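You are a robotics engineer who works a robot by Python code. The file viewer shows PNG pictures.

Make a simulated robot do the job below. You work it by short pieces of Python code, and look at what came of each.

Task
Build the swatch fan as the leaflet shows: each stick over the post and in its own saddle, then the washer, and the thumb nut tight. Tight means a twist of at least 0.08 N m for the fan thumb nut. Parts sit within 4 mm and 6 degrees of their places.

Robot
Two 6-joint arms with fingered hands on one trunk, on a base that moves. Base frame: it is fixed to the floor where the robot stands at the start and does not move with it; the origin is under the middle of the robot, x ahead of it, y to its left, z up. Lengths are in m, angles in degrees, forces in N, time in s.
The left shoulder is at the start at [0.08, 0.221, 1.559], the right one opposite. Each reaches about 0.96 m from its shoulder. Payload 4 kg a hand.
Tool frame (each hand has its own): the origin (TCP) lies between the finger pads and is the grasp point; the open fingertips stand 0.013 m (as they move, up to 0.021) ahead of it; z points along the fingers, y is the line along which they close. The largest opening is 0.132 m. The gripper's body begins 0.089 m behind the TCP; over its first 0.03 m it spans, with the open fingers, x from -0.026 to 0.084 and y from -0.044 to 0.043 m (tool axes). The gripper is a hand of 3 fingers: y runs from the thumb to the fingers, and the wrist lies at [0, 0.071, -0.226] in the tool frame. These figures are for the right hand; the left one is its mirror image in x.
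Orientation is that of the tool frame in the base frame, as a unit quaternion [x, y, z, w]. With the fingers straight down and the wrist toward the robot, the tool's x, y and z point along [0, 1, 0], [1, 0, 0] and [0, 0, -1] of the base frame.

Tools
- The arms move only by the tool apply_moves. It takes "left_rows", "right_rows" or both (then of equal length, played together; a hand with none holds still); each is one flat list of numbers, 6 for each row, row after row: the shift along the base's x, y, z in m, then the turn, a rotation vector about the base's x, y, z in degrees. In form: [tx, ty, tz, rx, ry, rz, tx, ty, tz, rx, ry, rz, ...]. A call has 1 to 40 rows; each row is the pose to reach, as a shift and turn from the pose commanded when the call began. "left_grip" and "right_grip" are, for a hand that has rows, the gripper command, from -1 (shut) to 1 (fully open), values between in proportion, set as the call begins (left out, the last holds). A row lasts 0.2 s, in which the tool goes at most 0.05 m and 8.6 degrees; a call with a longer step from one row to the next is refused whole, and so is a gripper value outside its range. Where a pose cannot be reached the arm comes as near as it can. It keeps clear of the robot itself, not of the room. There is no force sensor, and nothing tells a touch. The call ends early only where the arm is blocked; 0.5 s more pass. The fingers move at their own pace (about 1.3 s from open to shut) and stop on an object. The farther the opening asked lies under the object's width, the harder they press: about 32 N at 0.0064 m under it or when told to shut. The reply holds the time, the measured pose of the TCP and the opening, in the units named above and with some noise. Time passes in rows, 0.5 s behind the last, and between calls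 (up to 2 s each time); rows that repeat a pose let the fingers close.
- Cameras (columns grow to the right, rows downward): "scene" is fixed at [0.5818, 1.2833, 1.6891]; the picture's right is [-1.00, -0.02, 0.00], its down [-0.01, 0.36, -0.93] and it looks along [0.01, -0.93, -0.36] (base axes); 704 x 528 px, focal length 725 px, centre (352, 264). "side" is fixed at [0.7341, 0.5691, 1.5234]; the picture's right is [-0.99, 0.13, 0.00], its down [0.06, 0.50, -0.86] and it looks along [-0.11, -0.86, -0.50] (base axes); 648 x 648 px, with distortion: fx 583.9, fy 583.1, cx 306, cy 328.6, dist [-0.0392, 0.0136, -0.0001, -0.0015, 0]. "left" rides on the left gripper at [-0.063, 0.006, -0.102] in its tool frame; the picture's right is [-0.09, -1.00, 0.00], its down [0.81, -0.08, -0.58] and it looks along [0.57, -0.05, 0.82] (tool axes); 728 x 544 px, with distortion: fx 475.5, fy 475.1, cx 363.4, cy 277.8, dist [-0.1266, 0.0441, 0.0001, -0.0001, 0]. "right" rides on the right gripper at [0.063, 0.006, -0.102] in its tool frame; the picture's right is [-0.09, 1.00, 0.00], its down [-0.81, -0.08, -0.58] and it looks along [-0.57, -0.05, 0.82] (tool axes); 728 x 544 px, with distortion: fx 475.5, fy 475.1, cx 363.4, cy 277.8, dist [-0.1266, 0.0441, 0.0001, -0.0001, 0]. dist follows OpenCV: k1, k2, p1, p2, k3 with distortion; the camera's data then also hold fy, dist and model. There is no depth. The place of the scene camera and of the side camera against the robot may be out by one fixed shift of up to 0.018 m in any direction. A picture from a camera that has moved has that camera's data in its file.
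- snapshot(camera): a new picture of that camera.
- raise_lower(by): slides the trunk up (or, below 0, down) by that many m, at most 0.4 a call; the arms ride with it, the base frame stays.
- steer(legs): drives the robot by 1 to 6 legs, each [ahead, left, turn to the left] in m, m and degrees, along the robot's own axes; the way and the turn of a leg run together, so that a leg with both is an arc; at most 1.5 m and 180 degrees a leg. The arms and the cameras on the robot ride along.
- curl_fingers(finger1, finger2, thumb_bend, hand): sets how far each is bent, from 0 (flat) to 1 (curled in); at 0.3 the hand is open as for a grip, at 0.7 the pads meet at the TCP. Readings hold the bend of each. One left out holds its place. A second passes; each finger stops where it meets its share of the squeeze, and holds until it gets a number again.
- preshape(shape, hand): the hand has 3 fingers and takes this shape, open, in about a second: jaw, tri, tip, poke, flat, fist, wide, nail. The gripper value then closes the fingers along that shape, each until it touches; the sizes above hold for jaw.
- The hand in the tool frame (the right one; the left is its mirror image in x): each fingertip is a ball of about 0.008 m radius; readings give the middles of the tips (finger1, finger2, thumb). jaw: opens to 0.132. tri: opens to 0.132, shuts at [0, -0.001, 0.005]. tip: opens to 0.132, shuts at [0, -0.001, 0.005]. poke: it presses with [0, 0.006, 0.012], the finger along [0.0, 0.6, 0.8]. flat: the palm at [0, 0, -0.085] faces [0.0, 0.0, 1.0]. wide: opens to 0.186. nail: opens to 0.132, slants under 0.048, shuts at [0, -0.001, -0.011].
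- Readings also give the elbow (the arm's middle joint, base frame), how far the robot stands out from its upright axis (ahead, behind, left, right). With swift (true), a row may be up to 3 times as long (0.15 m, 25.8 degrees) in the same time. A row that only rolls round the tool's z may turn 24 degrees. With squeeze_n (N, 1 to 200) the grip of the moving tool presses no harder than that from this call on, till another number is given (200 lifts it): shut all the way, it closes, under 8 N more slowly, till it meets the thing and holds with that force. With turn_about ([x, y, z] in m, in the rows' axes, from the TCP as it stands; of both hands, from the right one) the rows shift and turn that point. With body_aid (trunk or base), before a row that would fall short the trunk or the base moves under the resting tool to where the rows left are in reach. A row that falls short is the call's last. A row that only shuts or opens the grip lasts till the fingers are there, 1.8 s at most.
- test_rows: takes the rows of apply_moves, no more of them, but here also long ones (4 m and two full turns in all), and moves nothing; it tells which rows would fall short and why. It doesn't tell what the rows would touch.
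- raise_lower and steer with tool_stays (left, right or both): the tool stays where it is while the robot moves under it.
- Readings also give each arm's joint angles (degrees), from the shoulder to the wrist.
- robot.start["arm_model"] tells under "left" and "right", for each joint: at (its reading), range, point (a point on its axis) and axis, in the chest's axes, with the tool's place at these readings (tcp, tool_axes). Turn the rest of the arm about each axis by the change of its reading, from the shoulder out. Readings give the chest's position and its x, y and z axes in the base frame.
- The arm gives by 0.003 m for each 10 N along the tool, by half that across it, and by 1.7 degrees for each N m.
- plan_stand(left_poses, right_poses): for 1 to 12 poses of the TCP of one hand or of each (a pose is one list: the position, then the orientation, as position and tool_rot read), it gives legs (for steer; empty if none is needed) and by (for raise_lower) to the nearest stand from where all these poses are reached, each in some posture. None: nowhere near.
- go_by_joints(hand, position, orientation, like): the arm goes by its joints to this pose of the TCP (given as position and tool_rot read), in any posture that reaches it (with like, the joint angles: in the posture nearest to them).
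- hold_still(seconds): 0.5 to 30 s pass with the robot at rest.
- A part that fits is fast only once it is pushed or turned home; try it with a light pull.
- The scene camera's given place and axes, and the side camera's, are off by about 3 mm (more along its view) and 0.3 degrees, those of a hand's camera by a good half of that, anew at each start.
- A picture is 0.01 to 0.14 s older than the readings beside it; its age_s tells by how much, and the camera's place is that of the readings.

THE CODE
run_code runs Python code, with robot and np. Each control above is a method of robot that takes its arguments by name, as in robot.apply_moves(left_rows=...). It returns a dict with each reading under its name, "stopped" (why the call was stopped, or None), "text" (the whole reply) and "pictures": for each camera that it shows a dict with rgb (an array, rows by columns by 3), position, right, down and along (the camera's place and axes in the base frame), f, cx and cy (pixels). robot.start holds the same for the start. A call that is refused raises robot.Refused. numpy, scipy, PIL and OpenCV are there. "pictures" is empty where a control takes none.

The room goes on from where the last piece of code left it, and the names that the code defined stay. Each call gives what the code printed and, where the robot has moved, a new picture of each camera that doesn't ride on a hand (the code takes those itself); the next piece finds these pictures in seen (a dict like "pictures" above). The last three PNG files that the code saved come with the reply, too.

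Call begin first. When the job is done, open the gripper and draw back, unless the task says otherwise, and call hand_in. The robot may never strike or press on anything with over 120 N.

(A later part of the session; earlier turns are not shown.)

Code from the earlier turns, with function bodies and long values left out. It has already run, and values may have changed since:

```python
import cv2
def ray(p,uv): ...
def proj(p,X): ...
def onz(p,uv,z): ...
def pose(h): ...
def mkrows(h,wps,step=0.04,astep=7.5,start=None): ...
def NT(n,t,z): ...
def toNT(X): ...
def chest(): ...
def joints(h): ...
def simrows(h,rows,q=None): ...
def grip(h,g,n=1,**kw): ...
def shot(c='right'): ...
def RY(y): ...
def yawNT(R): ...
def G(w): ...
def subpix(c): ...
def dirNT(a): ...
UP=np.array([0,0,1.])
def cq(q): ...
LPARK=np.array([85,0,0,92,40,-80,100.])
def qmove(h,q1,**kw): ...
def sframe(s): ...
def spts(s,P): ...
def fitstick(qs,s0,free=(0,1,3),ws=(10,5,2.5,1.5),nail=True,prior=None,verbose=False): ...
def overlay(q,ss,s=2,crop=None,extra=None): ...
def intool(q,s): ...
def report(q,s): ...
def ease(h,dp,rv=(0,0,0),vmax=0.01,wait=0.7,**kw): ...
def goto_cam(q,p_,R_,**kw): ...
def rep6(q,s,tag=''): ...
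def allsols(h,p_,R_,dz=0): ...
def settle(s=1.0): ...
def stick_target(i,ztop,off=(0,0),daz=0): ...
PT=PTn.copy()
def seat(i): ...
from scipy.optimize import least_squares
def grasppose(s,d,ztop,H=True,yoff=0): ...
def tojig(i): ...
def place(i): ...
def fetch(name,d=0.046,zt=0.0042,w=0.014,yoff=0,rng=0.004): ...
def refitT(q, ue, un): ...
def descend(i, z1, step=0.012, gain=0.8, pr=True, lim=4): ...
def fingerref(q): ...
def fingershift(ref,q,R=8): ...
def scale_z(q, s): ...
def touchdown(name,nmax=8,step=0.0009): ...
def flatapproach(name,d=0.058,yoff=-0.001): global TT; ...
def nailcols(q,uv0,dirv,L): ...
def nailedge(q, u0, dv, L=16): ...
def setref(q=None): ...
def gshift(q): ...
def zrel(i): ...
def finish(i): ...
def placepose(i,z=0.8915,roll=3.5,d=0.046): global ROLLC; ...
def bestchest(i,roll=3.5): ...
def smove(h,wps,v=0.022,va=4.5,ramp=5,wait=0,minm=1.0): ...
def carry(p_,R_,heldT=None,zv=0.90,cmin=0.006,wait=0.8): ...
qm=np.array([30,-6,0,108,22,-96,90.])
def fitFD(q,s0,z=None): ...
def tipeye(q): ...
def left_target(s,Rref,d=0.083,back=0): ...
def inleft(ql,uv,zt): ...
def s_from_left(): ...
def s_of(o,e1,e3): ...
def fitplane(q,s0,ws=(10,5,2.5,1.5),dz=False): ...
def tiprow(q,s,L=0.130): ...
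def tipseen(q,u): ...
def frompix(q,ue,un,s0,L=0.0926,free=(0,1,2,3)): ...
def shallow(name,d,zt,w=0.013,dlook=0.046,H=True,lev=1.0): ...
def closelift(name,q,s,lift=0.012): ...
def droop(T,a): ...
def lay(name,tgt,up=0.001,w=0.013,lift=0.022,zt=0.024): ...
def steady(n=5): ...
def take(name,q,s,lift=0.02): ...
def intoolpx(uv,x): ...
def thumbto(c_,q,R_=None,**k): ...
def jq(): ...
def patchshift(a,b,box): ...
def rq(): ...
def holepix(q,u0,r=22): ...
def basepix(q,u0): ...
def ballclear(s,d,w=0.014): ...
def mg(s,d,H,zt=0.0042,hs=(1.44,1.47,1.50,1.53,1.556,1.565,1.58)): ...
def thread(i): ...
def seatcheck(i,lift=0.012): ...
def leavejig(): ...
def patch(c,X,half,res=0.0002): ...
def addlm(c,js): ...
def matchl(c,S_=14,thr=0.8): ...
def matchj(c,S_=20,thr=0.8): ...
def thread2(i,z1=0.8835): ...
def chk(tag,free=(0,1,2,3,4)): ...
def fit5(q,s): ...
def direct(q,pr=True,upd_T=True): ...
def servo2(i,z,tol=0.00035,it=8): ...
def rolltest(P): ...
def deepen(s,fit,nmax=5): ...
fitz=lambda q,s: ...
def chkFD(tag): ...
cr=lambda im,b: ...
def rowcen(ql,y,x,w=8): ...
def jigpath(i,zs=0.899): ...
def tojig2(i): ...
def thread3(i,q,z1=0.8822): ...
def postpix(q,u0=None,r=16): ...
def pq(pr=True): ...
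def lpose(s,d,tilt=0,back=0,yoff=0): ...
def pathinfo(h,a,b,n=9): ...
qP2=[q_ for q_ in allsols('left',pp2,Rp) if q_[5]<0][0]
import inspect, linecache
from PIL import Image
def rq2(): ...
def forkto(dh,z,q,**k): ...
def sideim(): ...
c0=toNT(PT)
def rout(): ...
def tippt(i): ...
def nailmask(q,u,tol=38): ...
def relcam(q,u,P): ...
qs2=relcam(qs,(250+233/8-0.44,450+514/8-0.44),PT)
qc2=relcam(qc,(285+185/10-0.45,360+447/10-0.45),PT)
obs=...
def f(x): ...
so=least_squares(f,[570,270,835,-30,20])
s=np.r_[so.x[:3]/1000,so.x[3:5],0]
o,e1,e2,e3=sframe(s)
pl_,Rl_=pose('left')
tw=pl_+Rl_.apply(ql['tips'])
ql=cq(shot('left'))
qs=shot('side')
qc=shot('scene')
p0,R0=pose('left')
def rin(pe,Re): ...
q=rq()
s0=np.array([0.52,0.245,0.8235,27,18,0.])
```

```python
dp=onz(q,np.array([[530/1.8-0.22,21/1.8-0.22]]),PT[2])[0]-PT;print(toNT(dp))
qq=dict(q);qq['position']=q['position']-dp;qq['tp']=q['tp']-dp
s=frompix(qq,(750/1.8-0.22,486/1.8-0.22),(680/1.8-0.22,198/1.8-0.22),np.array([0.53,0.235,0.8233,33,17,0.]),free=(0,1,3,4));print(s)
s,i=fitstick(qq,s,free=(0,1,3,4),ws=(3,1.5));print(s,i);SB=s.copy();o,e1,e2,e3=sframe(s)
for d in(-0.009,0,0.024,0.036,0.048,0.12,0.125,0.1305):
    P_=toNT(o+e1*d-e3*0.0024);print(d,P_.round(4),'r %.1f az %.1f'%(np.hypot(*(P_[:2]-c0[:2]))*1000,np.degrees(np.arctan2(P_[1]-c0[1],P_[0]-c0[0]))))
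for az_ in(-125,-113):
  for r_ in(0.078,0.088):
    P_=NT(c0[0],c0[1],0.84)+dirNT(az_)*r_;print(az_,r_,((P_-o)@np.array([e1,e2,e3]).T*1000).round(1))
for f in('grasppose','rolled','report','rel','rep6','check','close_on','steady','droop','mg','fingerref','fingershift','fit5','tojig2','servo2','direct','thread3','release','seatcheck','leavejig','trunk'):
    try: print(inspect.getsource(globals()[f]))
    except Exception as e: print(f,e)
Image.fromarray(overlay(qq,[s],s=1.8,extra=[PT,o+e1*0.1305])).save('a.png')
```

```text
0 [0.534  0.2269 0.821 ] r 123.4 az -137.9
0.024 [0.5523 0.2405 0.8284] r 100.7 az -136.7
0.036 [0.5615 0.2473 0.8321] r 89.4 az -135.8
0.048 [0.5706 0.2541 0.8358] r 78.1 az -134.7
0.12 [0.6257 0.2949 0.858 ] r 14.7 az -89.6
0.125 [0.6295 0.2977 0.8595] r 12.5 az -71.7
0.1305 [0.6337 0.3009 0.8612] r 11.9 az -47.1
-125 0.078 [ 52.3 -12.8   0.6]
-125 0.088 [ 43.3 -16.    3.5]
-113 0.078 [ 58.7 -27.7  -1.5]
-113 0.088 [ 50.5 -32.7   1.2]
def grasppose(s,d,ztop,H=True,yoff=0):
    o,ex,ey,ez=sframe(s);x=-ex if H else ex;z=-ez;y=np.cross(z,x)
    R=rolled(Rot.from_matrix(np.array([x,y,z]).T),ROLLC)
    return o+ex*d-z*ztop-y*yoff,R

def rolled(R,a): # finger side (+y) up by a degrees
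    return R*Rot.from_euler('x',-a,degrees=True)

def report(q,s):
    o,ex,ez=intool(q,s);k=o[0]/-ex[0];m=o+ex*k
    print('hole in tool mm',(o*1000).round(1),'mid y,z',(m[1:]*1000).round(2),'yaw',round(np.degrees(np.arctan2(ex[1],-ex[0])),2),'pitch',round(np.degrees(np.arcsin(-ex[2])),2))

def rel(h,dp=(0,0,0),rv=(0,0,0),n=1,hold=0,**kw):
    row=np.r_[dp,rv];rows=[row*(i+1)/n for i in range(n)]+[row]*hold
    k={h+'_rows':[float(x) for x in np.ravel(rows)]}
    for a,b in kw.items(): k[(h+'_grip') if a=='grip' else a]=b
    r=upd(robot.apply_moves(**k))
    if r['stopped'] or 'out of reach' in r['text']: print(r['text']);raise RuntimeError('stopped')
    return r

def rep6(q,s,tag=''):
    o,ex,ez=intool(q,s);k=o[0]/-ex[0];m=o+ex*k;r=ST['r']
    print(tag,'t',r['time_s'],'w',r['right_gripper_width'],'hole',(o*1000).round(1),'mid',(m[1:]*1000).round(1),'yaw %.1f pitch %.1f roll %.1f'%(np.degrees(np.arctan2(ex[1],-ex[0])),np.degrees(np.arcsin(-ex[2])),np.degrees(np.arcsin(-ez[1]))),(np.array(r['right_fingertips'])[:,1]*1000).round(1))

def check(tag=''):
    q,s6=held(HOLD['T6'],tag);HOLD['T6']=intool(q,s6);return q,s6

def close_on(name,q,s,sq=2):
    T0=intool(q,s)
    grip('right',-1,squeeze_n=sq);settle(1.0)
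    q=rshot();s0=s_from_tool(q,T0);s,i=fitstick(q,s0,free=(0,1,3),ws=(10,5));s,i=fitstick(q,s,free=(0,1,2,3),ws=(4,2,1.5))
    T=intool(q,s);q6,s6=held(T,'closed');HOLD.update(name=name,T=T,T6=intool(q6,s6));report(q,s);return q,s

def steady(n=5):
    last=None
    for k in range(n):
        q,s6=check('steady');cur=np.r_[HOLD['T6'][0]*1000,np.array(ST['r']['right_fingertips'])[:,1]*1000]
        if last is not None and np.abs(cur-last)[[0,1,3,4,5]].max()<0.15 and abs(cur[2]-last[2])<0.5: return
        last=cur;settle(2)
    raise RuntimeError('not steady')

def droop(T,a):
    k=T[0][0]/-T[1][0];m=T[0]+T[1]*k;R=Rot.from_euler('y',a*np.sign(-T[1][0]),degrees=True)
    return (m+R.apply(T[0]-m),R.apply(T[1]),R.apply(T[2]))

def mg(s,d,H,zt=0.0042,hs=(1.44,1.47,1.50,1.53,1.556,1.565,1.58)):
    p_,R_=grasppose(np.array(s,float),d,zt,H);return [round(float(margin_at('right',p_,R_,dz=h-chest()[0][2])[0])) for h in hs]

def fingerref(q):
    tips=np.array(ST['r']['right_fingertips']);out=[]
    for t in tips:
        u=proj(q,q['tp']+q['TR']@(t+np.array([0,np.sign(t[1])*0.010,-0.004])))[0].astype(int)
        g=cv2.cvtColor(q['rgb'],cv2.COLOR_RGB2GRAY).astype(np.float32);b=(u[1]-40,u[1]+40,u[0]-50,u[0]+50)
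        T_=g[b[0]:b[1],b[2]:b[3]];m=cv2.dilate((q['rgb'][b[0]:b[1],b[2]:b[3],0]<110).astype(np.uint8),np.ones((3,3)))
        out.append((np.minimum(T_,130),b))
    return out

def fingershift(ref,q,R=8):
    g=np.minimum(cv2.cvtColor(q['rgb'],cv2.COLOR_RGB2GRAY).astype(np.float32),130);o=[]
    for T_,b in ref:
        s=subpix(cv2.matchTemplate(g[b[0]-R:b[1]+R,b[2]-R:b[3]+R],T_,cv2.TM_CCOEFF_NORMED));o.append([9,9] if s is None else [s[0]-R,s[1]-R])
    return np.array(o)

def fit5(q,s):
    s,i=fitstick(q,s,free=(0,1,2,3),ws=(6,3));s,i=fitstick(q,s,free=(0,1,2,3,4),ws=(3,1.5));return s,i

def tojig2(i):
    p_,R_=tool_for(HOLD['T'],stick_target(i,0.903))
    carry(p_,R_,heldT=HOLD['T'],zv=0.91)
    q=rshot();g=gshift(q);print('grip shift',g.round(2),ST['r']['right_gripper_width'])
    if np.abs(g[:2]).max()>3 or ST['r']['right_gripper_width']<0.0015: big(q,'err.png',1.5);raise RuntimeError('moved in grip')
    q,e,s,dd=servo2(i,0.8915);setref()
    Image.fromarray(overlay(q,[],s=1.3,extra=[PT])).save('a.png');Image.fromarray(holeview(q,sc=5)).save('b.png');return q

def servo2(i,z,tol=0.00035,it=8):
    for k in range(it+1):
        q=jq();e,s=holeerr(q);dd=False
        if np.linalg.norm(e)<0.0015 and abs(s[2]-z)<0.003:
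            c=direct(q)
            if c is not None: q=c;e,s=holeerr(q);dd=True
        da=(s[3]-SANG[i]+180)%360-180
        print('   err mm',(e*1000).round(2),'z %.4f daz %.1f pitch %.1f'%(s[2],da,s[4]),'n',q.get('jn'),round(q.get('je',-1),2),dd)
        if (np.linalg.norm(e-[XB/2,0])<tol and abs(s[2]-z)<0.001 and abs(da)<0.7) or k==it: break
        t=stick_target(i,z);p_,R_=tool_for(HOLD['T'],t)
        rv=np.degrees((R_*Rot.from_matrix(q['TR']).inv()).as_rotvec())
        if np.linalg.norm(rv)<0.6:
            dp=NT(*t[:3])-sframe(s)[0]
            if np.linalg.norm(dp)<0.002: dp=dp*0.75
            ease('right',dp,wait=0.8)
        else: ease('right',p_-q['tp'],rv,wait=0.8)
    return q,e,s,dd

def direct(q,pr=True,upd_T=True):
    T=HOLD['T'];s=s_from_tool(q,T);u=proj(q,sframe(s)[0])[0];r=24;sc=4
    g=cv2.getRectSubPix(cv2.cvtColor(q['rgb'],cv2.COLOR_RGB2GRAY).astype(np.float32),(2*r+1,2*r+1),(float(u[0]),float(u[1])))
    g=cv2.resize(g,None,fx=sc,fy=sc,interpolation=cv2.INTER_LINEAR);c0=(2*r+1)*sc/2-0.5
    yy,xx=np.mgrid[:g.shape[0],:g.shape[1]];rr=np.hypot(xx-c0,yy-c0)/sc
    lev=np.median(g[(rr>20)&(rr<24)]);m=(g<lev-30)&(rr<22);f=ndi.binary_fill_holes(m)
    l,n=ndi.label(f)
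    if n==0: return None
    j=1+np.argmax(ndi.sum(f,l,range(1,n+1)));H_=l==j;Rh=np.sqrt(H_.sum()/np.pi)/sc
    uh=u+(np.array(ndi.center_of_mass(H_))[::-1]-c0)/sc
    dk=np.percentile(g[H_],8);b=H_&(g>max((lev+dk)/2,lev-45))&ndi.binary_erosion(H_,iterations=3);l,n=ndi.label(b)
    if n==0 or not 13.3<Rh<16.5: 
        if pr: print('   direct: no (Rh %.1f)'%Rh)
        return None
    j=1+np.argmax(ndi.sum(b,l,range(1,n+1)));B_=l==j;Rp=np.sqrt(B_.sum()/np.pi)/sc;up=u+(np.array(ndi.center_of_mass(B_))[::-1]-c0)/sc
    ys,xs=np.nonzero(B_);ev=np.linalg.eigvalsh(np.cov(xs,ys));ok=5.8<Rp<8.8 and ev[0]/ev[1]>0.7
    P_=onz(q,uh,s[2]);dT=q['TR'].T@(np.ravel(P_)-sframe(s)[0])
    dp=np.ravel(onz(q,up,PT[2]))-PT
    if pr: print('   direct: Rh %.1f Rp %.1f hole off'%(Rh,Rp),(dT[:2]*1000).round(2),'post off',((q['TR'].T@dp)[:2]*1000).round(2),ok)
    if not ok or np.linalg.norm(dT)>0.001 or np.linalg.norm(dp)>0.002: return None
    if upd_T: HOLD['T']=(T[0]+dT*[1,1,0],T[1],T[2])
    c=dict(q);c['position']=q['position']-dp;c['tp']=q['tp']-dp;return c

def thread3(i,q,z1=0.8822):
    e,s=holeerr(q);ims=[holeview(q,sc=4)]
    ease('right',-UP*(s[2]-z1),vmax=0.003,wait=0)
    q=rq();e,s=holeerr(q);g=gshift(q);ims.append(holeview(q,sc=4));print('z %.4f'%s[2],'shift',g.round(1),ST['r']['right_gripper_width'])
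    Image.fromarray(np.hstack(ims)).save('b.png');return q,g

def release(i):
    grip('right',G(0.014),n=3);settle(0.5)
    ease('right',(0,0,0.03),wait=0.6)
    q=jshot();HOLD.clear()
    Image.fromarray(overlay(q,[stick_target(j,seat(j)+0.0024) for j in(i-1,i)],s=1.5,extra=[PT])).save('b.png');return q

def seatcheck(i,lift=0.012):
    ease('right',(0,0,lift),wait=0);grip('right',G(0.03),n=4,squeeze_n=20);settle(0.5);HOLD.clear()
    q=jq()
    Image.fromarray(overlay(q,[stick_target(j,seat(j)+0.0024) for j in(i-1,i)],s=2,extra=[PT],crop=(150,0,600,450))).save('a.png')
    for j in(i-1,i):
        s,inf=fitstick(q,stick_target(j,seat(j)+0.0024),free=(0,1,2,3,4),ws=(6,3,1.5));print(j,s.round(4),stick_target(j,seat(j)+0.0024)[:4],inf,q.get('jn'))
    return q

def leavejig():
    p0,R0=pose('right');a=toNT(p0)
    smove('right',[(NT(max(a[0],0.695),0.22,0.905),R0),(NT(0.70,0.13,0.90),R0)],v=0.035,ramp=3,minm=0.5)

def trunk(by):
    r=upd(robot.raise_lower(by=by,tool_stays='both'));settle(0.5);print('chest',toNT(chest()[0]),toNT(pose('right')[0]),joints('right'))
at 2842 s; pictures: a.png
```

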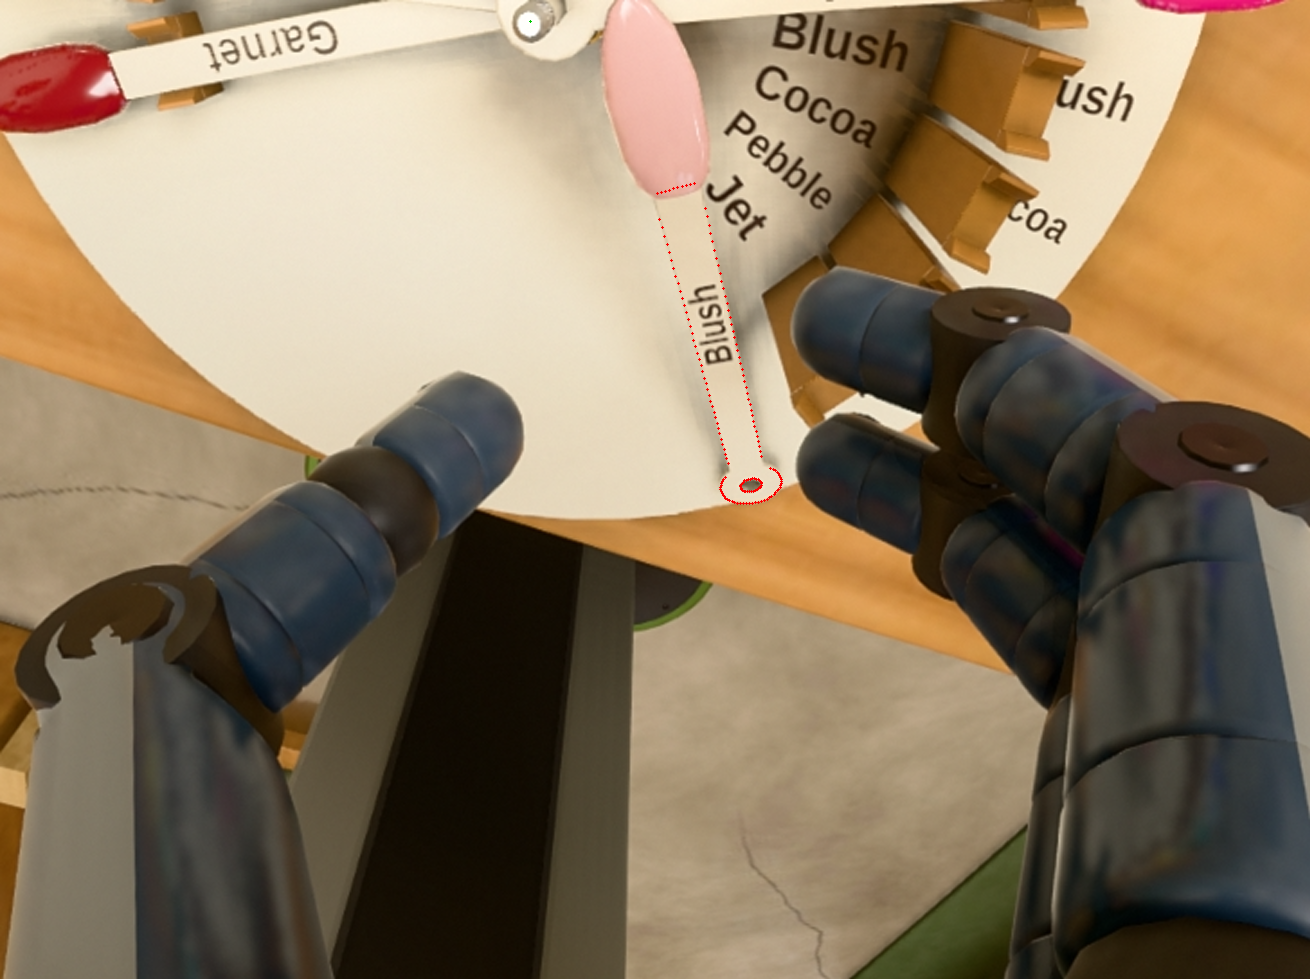

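```python
print(SB,chest()[0])
for H_ in(True,False):
    print(H_,[mg(SB,0.033,H_,zt) for zt in(0.0045,0.04,0.08)])
p_,R_=grasppose(SB,0.033,0.0045);print(toNT(p_),yawNT(R_),[np.round(x).tolist() for x in allsols('right',p_,R_)],joints('right'))
sl=SB.copy();sl[4]=0;sl[2]=0.90;print(mg(sl,0.033,True))
for i in(14,15,16,17): print(i,[mg(stick_target(i,z),0.046,True) for z in(0.875,0.892,0.903)])
print([x['range'] for x in robot.start['arm_model']['right']['joints']] if 'joints' in robot.start['arm_model']['right'] else robot.start['arm_model']['right'])
```

```text
[ 0.5334  0.2265  0.8233 36.5482 17.9266  0.    ] [0.256  0.1214 1.5735]
True [[28, 32, 35, 39, 43, 44, 46], [23, 27, 31, 35, 38, 39, 41], [18, 22, 26, 30, 33, 34, 36]]
False [[31, 35, 38, 42, 46, 47, 49], [26, 30, 34, 38, 41, 42, 44], [21, 25, 29, 33, 36, 37, 39]]
[0.5575 0.2443 0.8377] 127.62668897346202 [[-49.0, -4.0, 0.0, 76.0, -42.0, -70.0, -57.0], [-49.0, -4.0, 0.0, 76.0, 138.0, 70.0, 123.0]] [-30.4   7.1   0.   77.2  40.2 -84.   88.2]
[5, 9, 13, 17, 21, 22, 24]
14 [[-16, -11, -5, 0, 6, 8, 12], [-18, -14, -8, -3, 2, 4, 8], [-20, -15, -10, -5, 0, 2, 5]]
15 [[-13, -8, -3, 2, 7, 9, 13], [-15, -11, -6, -1, 4, 6, 9], [-17, -12, -8, -3, 2, 4, 7]]
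16 [[-7, -3, 1, 6, 11, 13, 16], [-10, -6, -1, 3, 8, 9, 12], [-11, -7, -3, 2, 6, 7, 10]]
17 [[-1, 3, 8, 12, 16, 18, 20], [-3, 1, 5, 9, 13, 15, 17], [-5, -1, 4, 8, 12, 13, 16]]
{'at': [58.97, 11.56, 0.0, 79.76, -35.91, -110.36, -66.03], 'range': [[-107.0, 107.0], [-66.0, 124.0], [0.0, 0.0], [2.0, 147.0], [-164.0, 164.0], [-115.0, 115.0], [-172.0, 172.0]], 'point': [[0.0753, -0.2183, 0.1043], [0.0756, -0.2185, 0.0007], [0.0875, -0.2379, -0.1095], [0.1345, -0.3153, -0.3588], [0.1915, -0.4098, -0.3939], [0.3113, -0.609, -0.3879], [0.2666, -0.6091, -0.4417]], 'axis': [[0.0028, -0.0015, -1.0], [-0.8569, -0.5155, -0.0016], [0.0, 0.0, 0.0], [-0.8569, -0.5155, -0.0016], [0.5153, -0.8566, 0.0258], [-0.7027, -0.4051, 0.5849], [-0.6393, -0.0016, -0.769]], 'slides': [False, False, False, False, False, False, False], 'tcp': [0.2416, -0.6095, -0.6138], 'tool_axes': [[0.0, 1.0, -0.002], [1.0, 0.0, 0.0046], [0.0046, -0.002, -1.0]]}
at 2842 s; pictures: none, as the robot has not moved
```

```python
grip('right',G(0.013),n=4,squeeze_n=20)
ph,Rh=grasppose(SB,0.033,0.045)
wps=[(NT(0.56,0.25,0.905),RY(-30)),(NT(0.555,0.245,0.905),RY(45)),(NT(0.55,0.24,0.905),RY(120)),(ph,Rh)]
print(simrows('right',mkrows('right',wps,0.02,4))[0])
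smove('right',wps,v=0.03,va=7,wait=0.8);print(joints('right'))
q=rq();s,i=fitstick(q,SB,free=(0,1,3),ws=(8,4));s,i=fitstick(q,s,free=(0,1,2,3,4,5),ws=(3,1.5));print(s,i);report(q,s)
Image.fromarray(overlay(q,[s,stick_target(13,seat(13)+0.0024)],s=1.8,extra=[PT])).save('a.png')
```

```text
-50
Traceback (most recent call last):
  File "code396", line 5, in <module>
    smove('right',wps,v=0.03,va=7,wait=0.8);print(joints('right'))
    ~~~~~^^^^^^^^^^^^^^^^^^^^^^^^^^^^^^^^^^
  File "code204", line 4, in smove
    if w<minm: raise RuntimeError('margin %.1f'%w)
               ^^^^^^^^^^^^^^^^^^^^^^^^^^^^^^^^^^^
RuntimeError: margin -6.4
at 2843 s; pictures: scene, side
```

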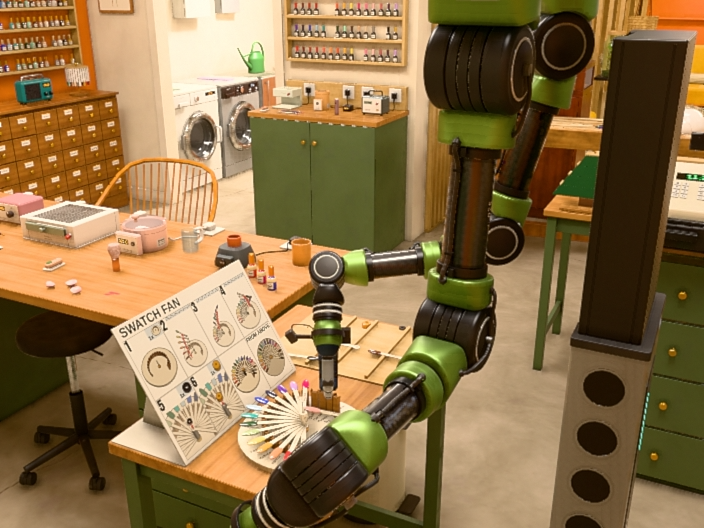

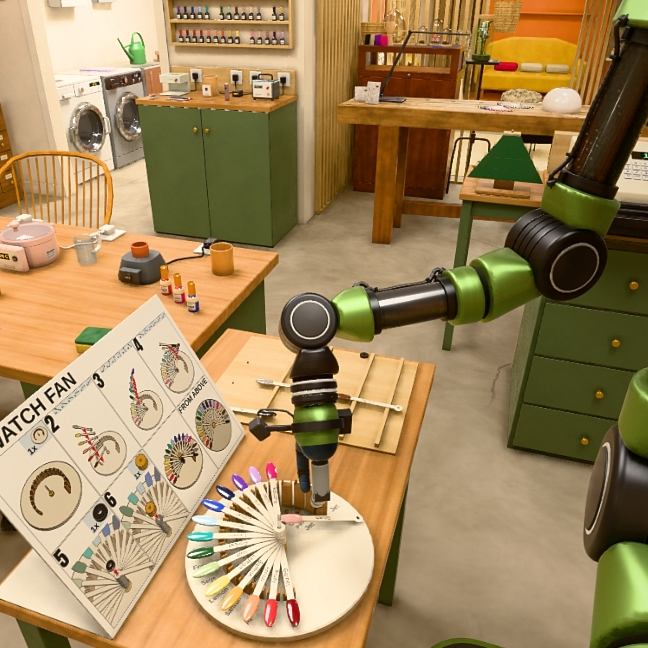

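```python
Rtl=Rh*RY(127).inv()
wps=[(NT(0.56,0.25,0.908),Rtl*RY(-55)),(NT(0.555,0.245,0.908),Rtl*RY(20)),(NT(0.55,0.24,0.905),Rtl*RY(120)),(ph,Rh)]
print(simrows('right',mkrows('right',wps,0.02,4,start=pose('right')))[0])
smove('right',wps,v=0.03,va=7,wait=0.8);print(joints('right'))
q=rq();s,i=fitstick(q,SB,free=(0,1,3),ws=(8,4));s,i=fitstick(q,s,free=(0,1,2,3,4,5),ws=(3,1.5));print(s,i);report(q,s)
Image.fromarray(overlay(q,[s,stick_target(13,seat(13)+0.0024)],s=1.8,extra=[PT])).save('a.png')
```

```text
6.038026098161723
[-50.4  -7.7   0.   86.9 -40.9 -76.3 -61.2]
[ 0.5329  0.2277  0.821  36.4513 19.0458 -6.7028] {'n': [26, 32, 77, 10], 'med': [0.03, 0.26, 0.14, -0.02], 'mad': 0.25}
hole in tool mm [33.9 -5.8 47.7] mid y,z [-5.56 46.85] yaw 0.34 pitch 1.37
at 2851 s; pictures: scene, side, a.png
```

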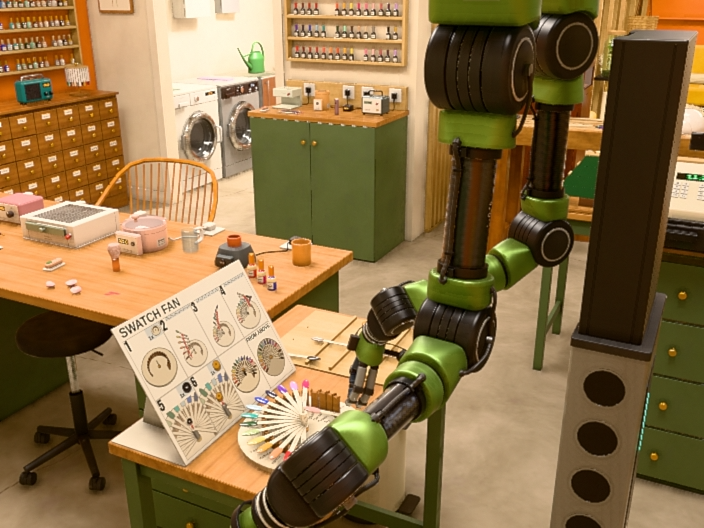

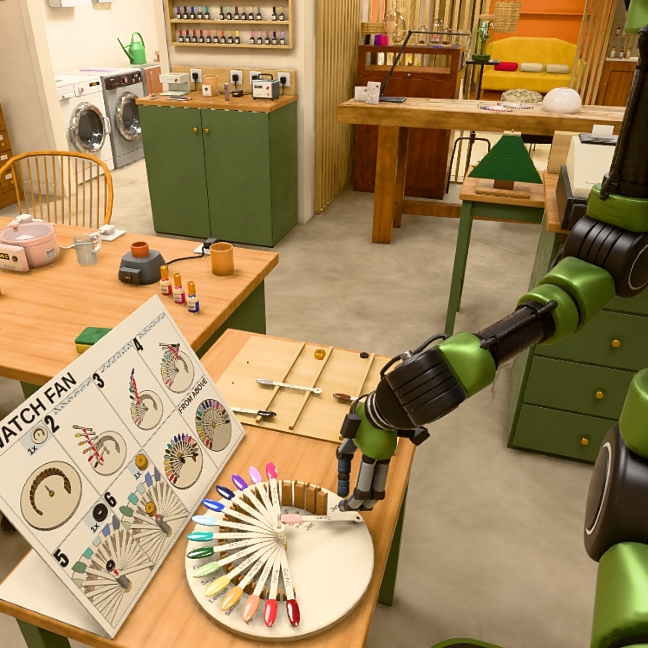

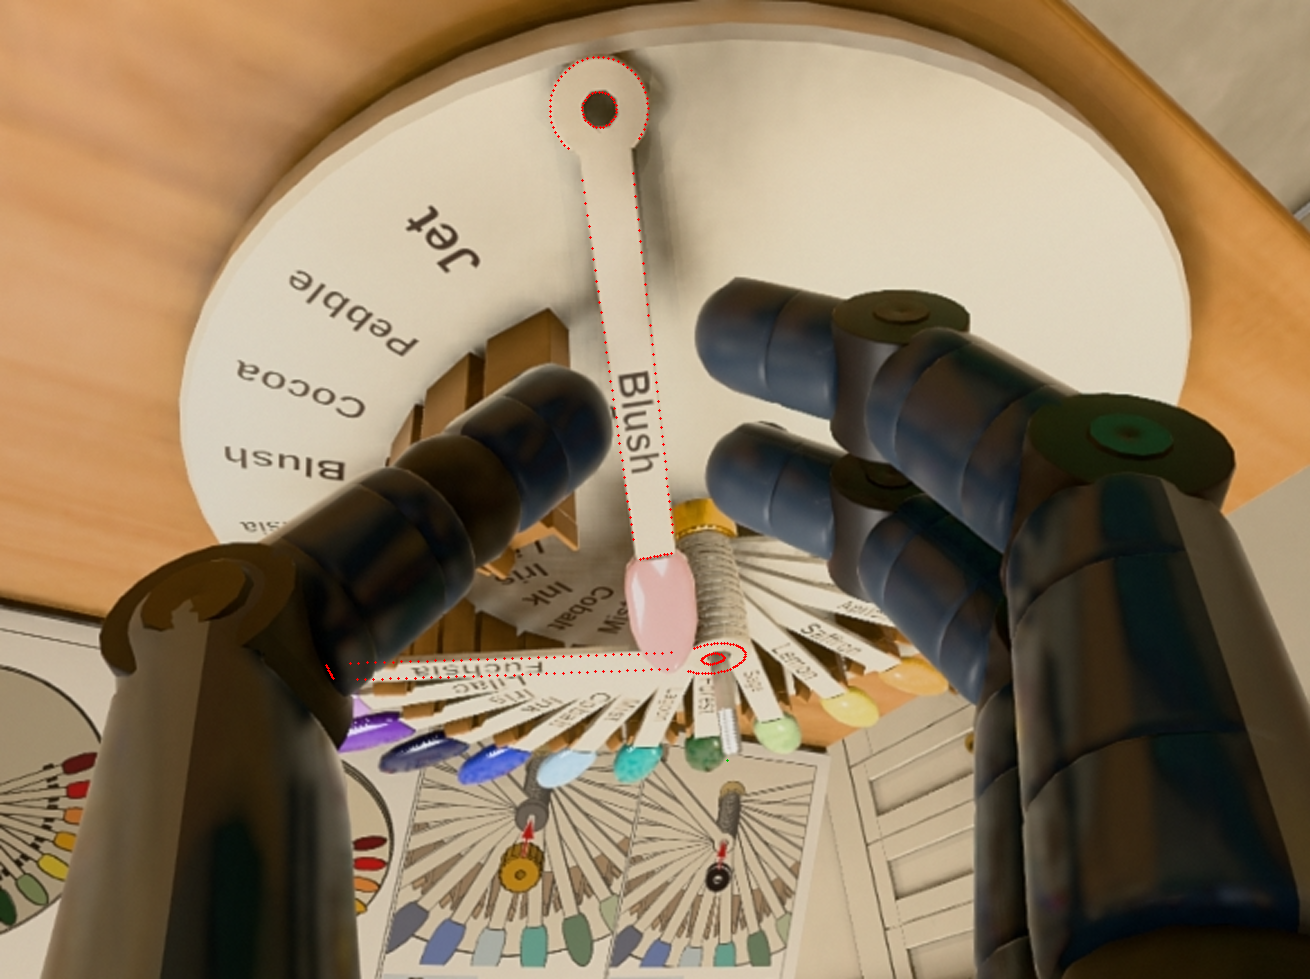

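```python
s6,i=fitstick(qq,SB,free=(0,1,2,3,4,5),ws=(2,1.5));print(s6,i)
ims=[]
for rl in(-7,0,7):
    t=SB.copy();t[5]=rl;t,i=fitstick(qq,t,free=(0,1,3,4),ws=(2,1.5));print(rl,i)
    ims.append(overlay(qq,[t],s=8,crop=(392,245,442,290)))
row2=[]
for rl in(-7,0,7):
    t=s.copy();t[5]=rl;t,i=fitstick(q,t,free=(0,1,2,3,4),ws=(2,1.5));print(rl,t,i)
    row2.append(overlay(q,[t],s=8,crop=(340,295,390,380)))
Image.fromarray(np.vstack([np.hstack(ims),np.hstack(row2)])).save('a.png')
Image.fromarray(cv2.resize(shot('side')['rgb'][500:540,275:370],None,fx=12,fy=12,interpolation=cv2.INTER_CUBIC)).save('b.png')
```

```text
[ 0.5313  0.2252  0.8198 36.3982 17.9655 -3.0922] {'n': [23, 32, 67, 0], 'med': [-0.02, -0.11, -0.05, None], 'mad': 0.16}
-7 {'n': [25, 32, 66, 0], 'med': [0.3, -0.17, 0.04, None], 'mad': 0.24}
0 {'n': [23, 32, 65, 0], 'med': [-0.01, -0.18, 0.08, None], 'mad': 0.18}
7 {'n': [23, 32, 64, 0], 'med': [0.41, -0.33, 0.02, None], 'mad': 0.25}
-7 [ 0.5329  0.2276  0.821  36.4514 19.0129 -7.    ] {'n': [26, 32, 76, 10], 'med': [0.03, 0.22, 0.14, -0.02], 'mad': 0.24}
0 [ 0.5329  0.2276  0.8209 36.4845 19.0946  0.    ] {'n': [27, 32, 74, 10], 'med': [-0.03, 0.23, 0.21, -0.03], 'mad': 0.26}
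7 [ 0.5324  0.2273  0.8221 36.4326 18.4613  7.    ] {'n': [21, 32, 75, 10], 'med': [-0.06, 0.18, 0.15, 0.08], 'mad': 0.3}
at 2851 s; pictures: a.png, b.png
```

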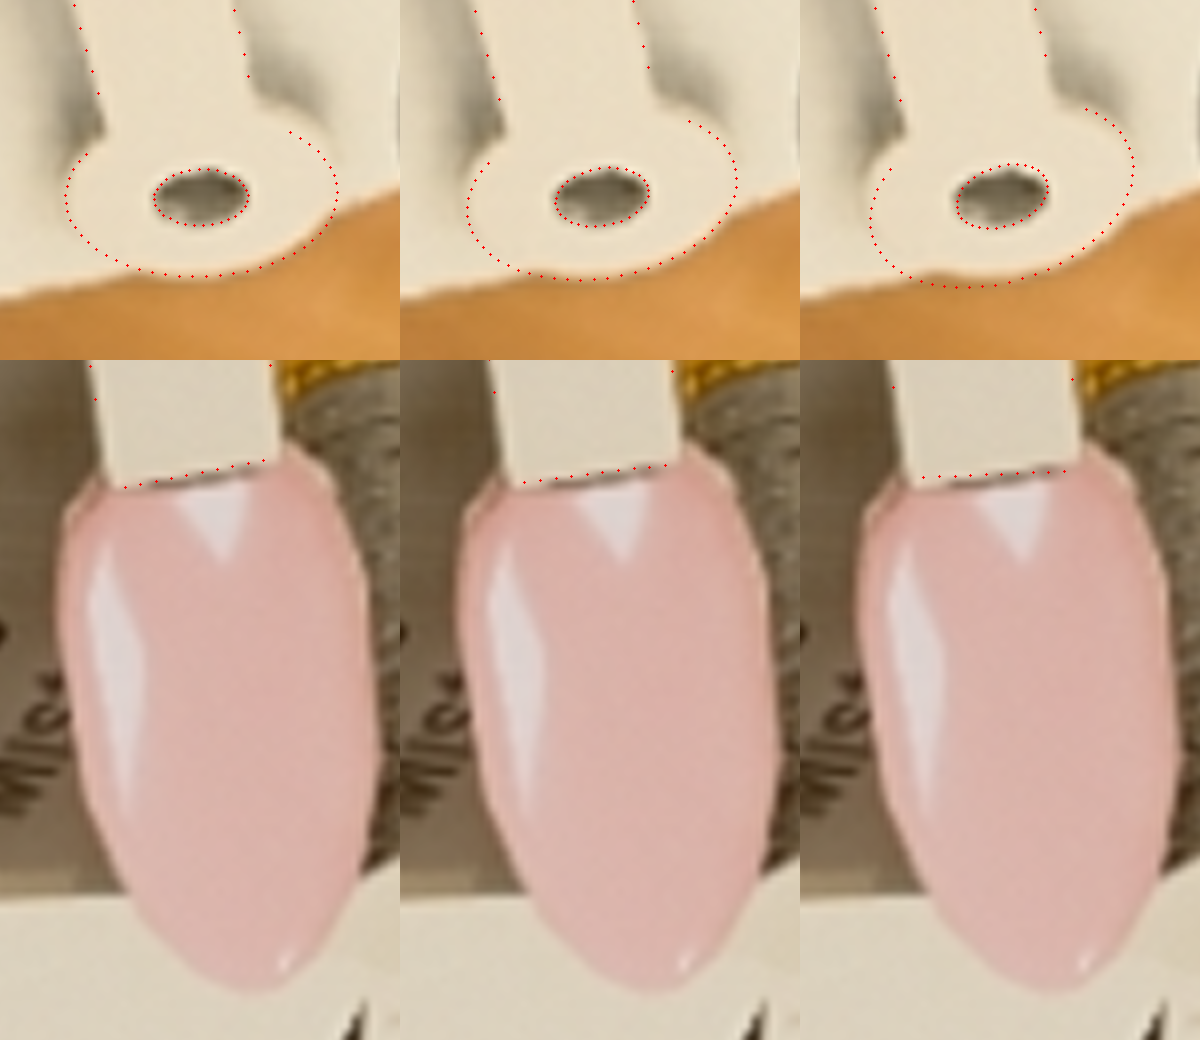

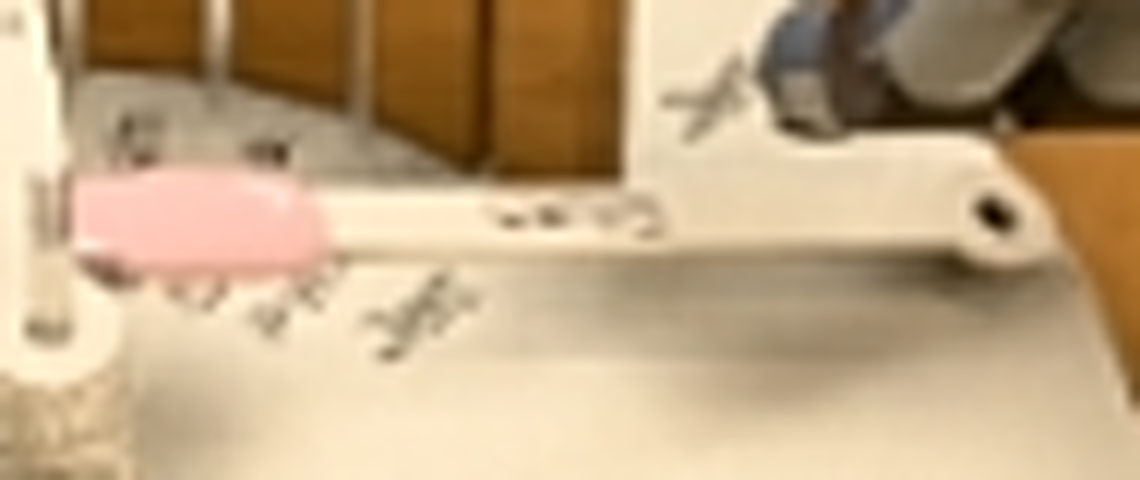

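```python
def fitL5(q,s,rl=-3.5):
    s=s.copy();s[5]=rl;s,i=fitstick(q,s,free=(0,1,3),ws=(8,4));s,i=fitstick(q,s,free=(0,1,2,3,4),ws=(3,1.5));return s,i
s,i=fitL5(q,s)
for zt in(0.025,0.014,0.009):
    t=s.copy();t[4]=18.5+0.3*(s[4]-18.5);m=spts(s,np.array([[0.032,0]]))[0]-spts(t,np.array([[0.032,0]]))[0];t[:3]+=toNT(m)
    goto_cam(q,*grasppose(t,0.032,zt),vmax=0.008);q=rq();s,i=fitL5(q,s);print(s,i);rep6(q,s);print('   tcp',toNT(q['tp']))
Image.fromarray(overlay(q,[s],s=1.8,extra=[PT])).save('a.png')
Image.fromarray(cv2.resize(shot('side')['rgb'][470:540,275:380],None,fx=10,fy=10,interpolation=cv2.INTER_CUBIC)).save('b.png')
```

```text
[ 0.5361  0.2288  0.8162 36.5223 22.2078 -3.5   ] {'n': [11, 13, 67, 10], 'med': [-0.8, 0.2, 0.21, -0.01], 'mad': 0.38}
 t 2854.0 w 0.0139 hole [30.2 -1.1 30.6] mid [-1.2 28.6] yaw -0.2 pitch 3.8 roll -3.7 [ 14.5  13.6 -15.7]
   tcp [0.5506 0.241  0.8548]
[ 0.5338  0.2265  0.8195 36.5868 19.3175 -3.5   ] {'n': [24, 17, 73, 10], 'med': [-0.15, 0.85, 0.48, -0.02], 'mad': 0.4}
 t 2856.2 w 0.0139 hole [33.2 -0.6  9.8] mid [-0.7 10.1] yaw -0.2 pitch -0.5 roll -3.1 [ 14.5  13.6 -15.7]
   tcp [0.5557 0.2437 0.84  ]
[ 0.5369  0.2304  0.8162 36.7742 24.3335 -3.5   ] {'n': [7, 10, 76, 2], 'med': [-0.24, -0.04, 0.06, -0.01], 'mad': 0.34}
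 t 2857.6 w 0.0139 hole [31.2 -1.2 15.8] mid [-1.1 12.9] yaw 0.2 pitch 5.3 roll -3.7 [ 14.5  13.6 -15.7]
   tcp [0.5558 0.2458 0.8414]
at 2858 s; pictures: scene, side, a.png, b.png
```

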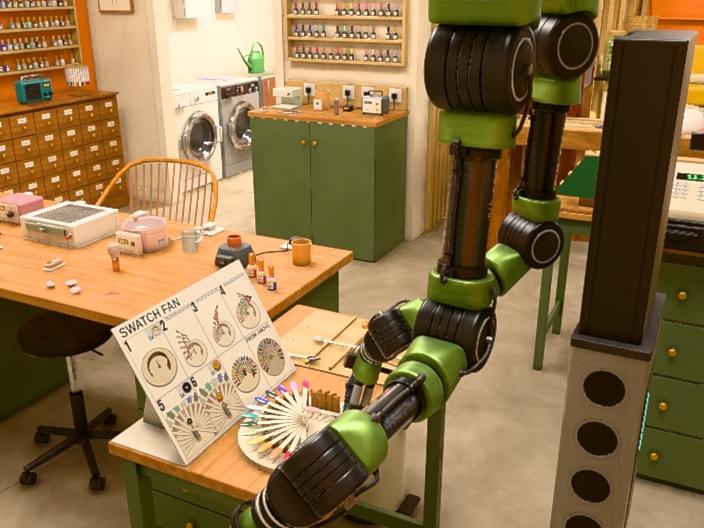

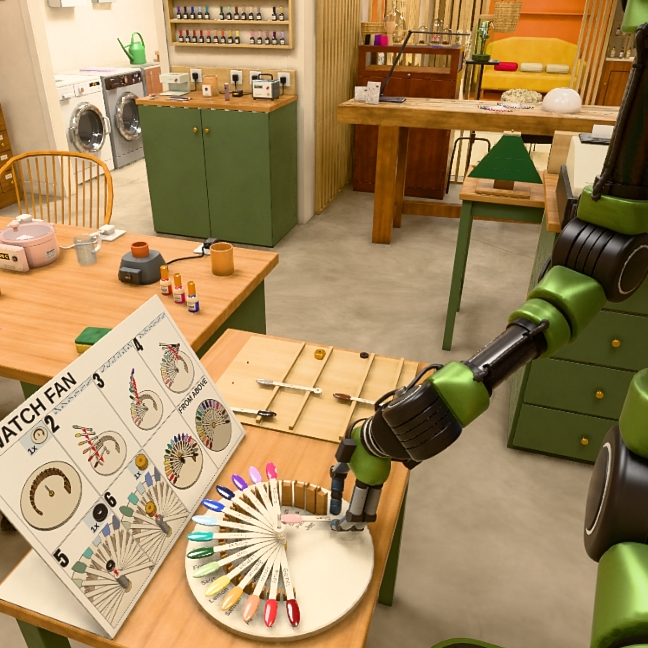

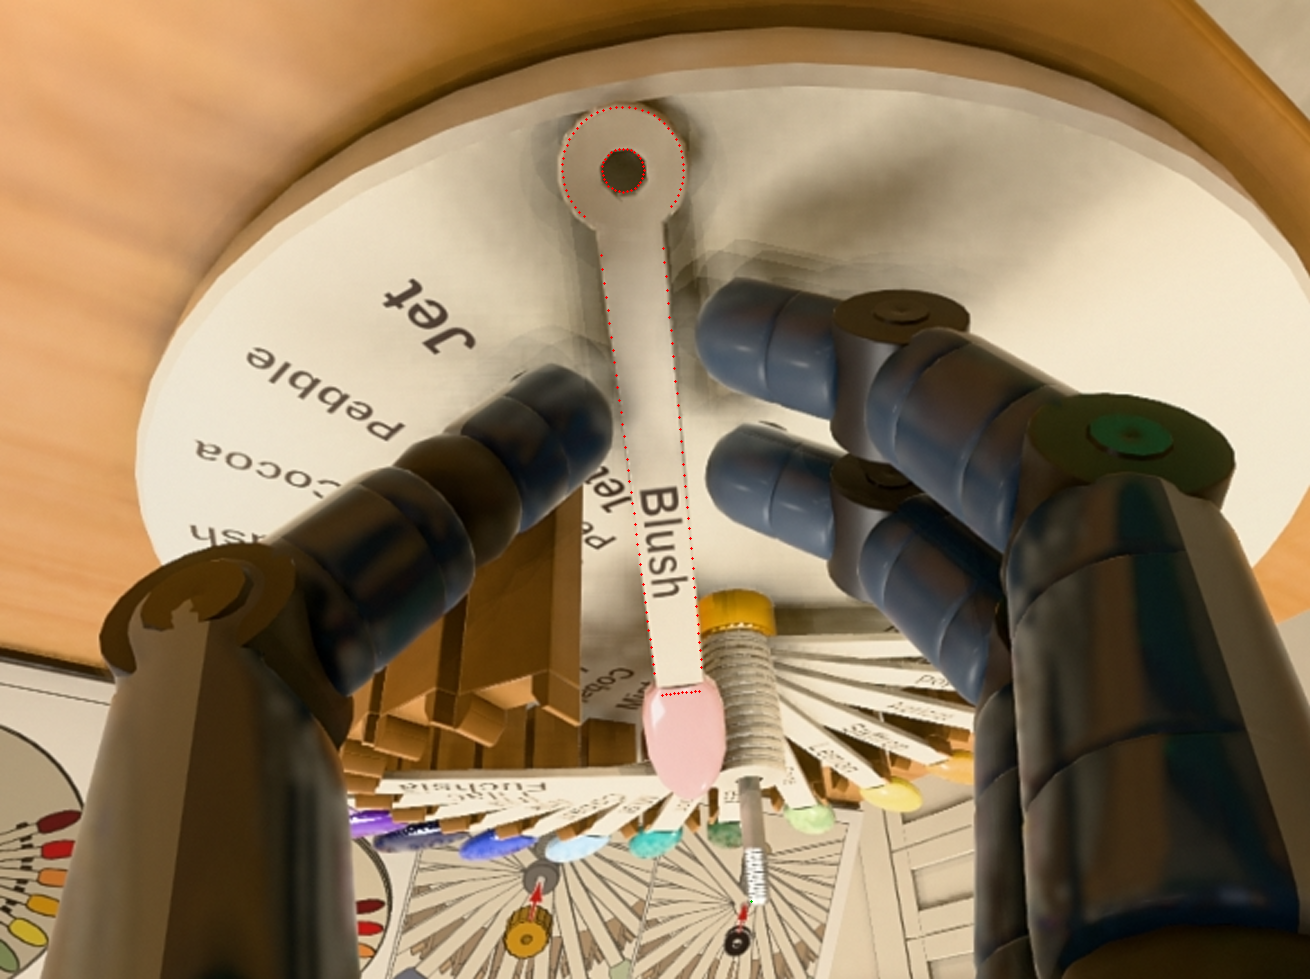

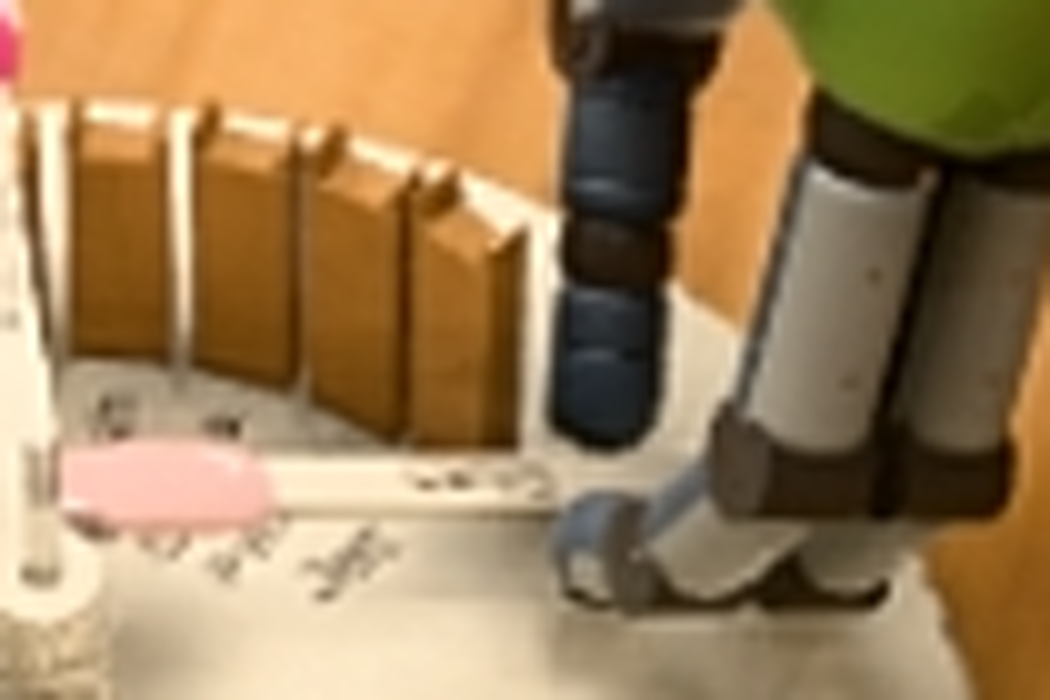

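```python
t=SB.copy();t[4]=18.4;t[5]=-3.5
t=frompix(q,(624/1.8-0.22,171/1.8-0.22),(682/1.8-0.22,686/1.8-0.22),t);print(t);rep6(q,t)
Image.fromarray(np.hstack([overlay(q,[t],s=8,crop=(300,45,395,140)),overlay(q,[t],s=8,crop=(335,355,430,450))])).save('a.png')
```

```text
[ 0.5323  0.2277  0.8246 36.6731 18.4    -3.5   ]
 t 2857.6 w 0.0139 hole [33.4 -0.5  6.2] mid [-0.5  6.6] yaw 0.1 pitch -0.6 roll -3.8 [ 14.5  13.6 -15.7]
at 2858 s; pictures: a.png
```

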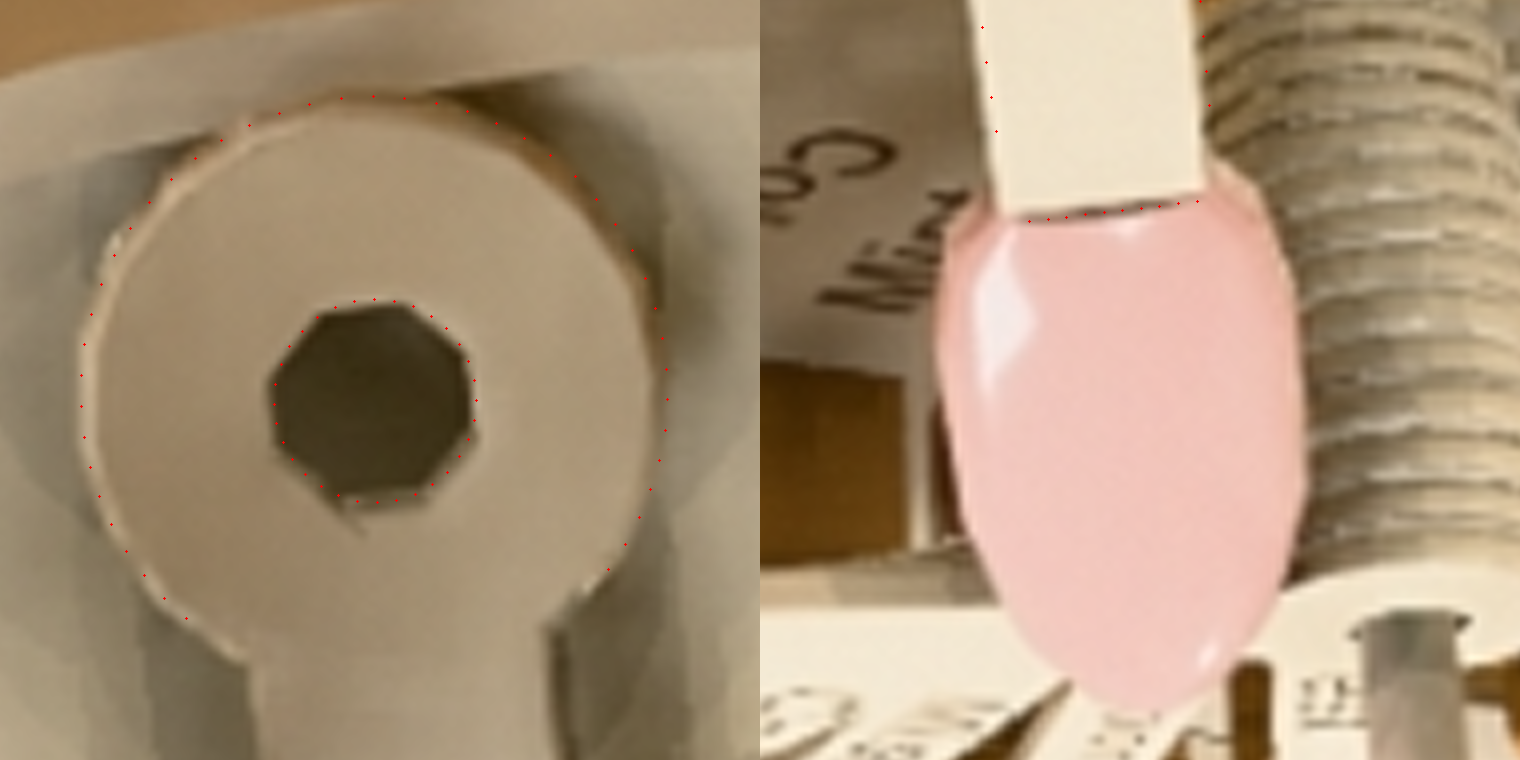

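```python
SB=t.copy();o,e1,e2,e3=sframe(SB);qT=q;uT=proj(q,spts(SB,np.array([[0,0],[0.0926,0]])))
def track(q0,u0,q1,u1,r=20,R=10):
    g0=cv2.cvtColor(q0['rgb'],cv2.COLOR_RGB2GRAY).astype(np.float32);g1=cv2.cvtColor(q1['rgb'],cv2.COLOR_RGB2GRAY).astype(np.float32)
    T_=cv2.getRectSubPix(g0,(2*r+1,2*r+1),tuple(map(float,u0)));I_=cv2.getRectSubPix(g1,(2*(r+R)+1,2*(r+R)+1),tuple(map(float,u1)))
    sp=subpix(cv2.matchTemplate(I_,T_,cv2.TM_CCOEFF_NORMED));return np.array(u1)+np.array(sp[:2])-R
def tfit(q,s,free=(0,1,3)):
    u=proj(q,spts(s,np.array([[0,0],[0.0926,0]])));a=track(qT,uT[0],q,u[0],18,14);b=track(qT,uT[1],q,u[1],22,14);return frompix(q,a,b,s,free=free),frompix(q,a,b,s)
ease('right',e1*0.002-q['TR'][:,1]*0.0005,wait=0.6);q=rq();ref=fingerref(q);s1,s2=tfit(q,SB);rep6(q,s1);rep6(q,s2);print(toNT(q['tp']))
for k in range(6):
    ease('right',-e3*0.0006,wait=0.5);q=rq();f=fingershift(ref,q);s1,s2=tfit(q,SB);print(f.round(2).tolist(),toNT(q['tp']).round(4));rep6(q,s1);rep6(q,s2)
    if np.abs(f).max()>0.6 or intool(q,s1)[0][2]<0.0028: break
Image.fromarray(overlay(q,[s1],s=2.4,crop=(220,30,520,460))).save('a.png')
Image.fromarray(cv2.resize(shot('side')['rgb'][470:540,275:380],None,fx=10,fy=10,interpolation=cv2.INTER_CUBIC)).save('b.png')
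```

```text
t 2858.8 w 0.0139 hole [34.7  0.1  5.8] mid [0.2 6.2] yaw 0.1 pitch -0.6 roll -3.8 [ 14.5  13.6 -15.7]
 t 2858.8 w 0.0139 hole [34.5  0.1  6.4] mid [0.2 6.8] yaw 0.1 pitch -0.6 roll -3.8 [ 14.5  13.6 -15.7]
[0.5568 0.2448 0.8414]
[[0.04, 0.07], [0.02, 0.09], [0.02, 0.12]] [0.5581 0.2465 0.8394]
 t 2859.8 w 0.0139 hole [35.9  0.2  3.3] mid [0.2 3.7] yaw 0.0 pitch -0.5 roll -3.7 [ 14.5  13.6 -15.7]
 t 2859.8 w 0.0139 hole [35.3  0.1  5.4] mid [0.1 5.7] yaw 0.1 pitch -0.5 roll -3.7 [ 14.5  13.6 -15.7]
[[0.06, 0.05], [0.01, 0.11], [0.05, 0.12]] [0.5584 0.2461 0.8389]
 t 2860.8 w 0.0139 hole [35.9  0.7  2.8] mid [0.7 3.2] yaw 0.0 pitch -0.5 roll -3.7 [ 14.5  13.6 -15.7]
 t 2860.8 w 0.0139 hole [35.2  0.6  5. ] mid [0.6 5.3] yaw 0.1 pitch -0.5 roll -3.7 [ 14.5  13.6 -15.7]
[[0.12, 0.08], [0.01, 0.12], [0.14, 0.18]] [0.5577 0.2453 0.8392]
 t 2861.8 w 0.0139 hole [35.7  0.2  3.2] mid [0.2 3.5] yaw 0.0 pitch -0.5 roll -3.8 [ 14.5  13.6 -15.7]
 t 2861.8 w 0.0139 hole [35.3  0.1  4.4] mid [0.1 4.8] yaw 0.0 pitch -0.5 roll -3.8 [ 14.5  13.6 -15.7]
[[0.12, 0.04], [0.0, 0.13], [0.19, 0.15]] [0.5581 0.2449 0.8387]
 t 2862.8 w 0.0139 hole [35.6  0.6  2.7] mid [0.7 3. ] yaw 0.0 pitch -0.5 roll -3.8 [ 14.5  13.6 -15.7]
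 t 2862.8 w 0.0139 hole [35.1  0.6  4. ] mid [0.6 4.3] yaw 0.1 pitch -0.5 roll -3.8 [ 14.5  13.6 -15.7]
at 2863 s; pictures: scene, side, a.png, b.png
```

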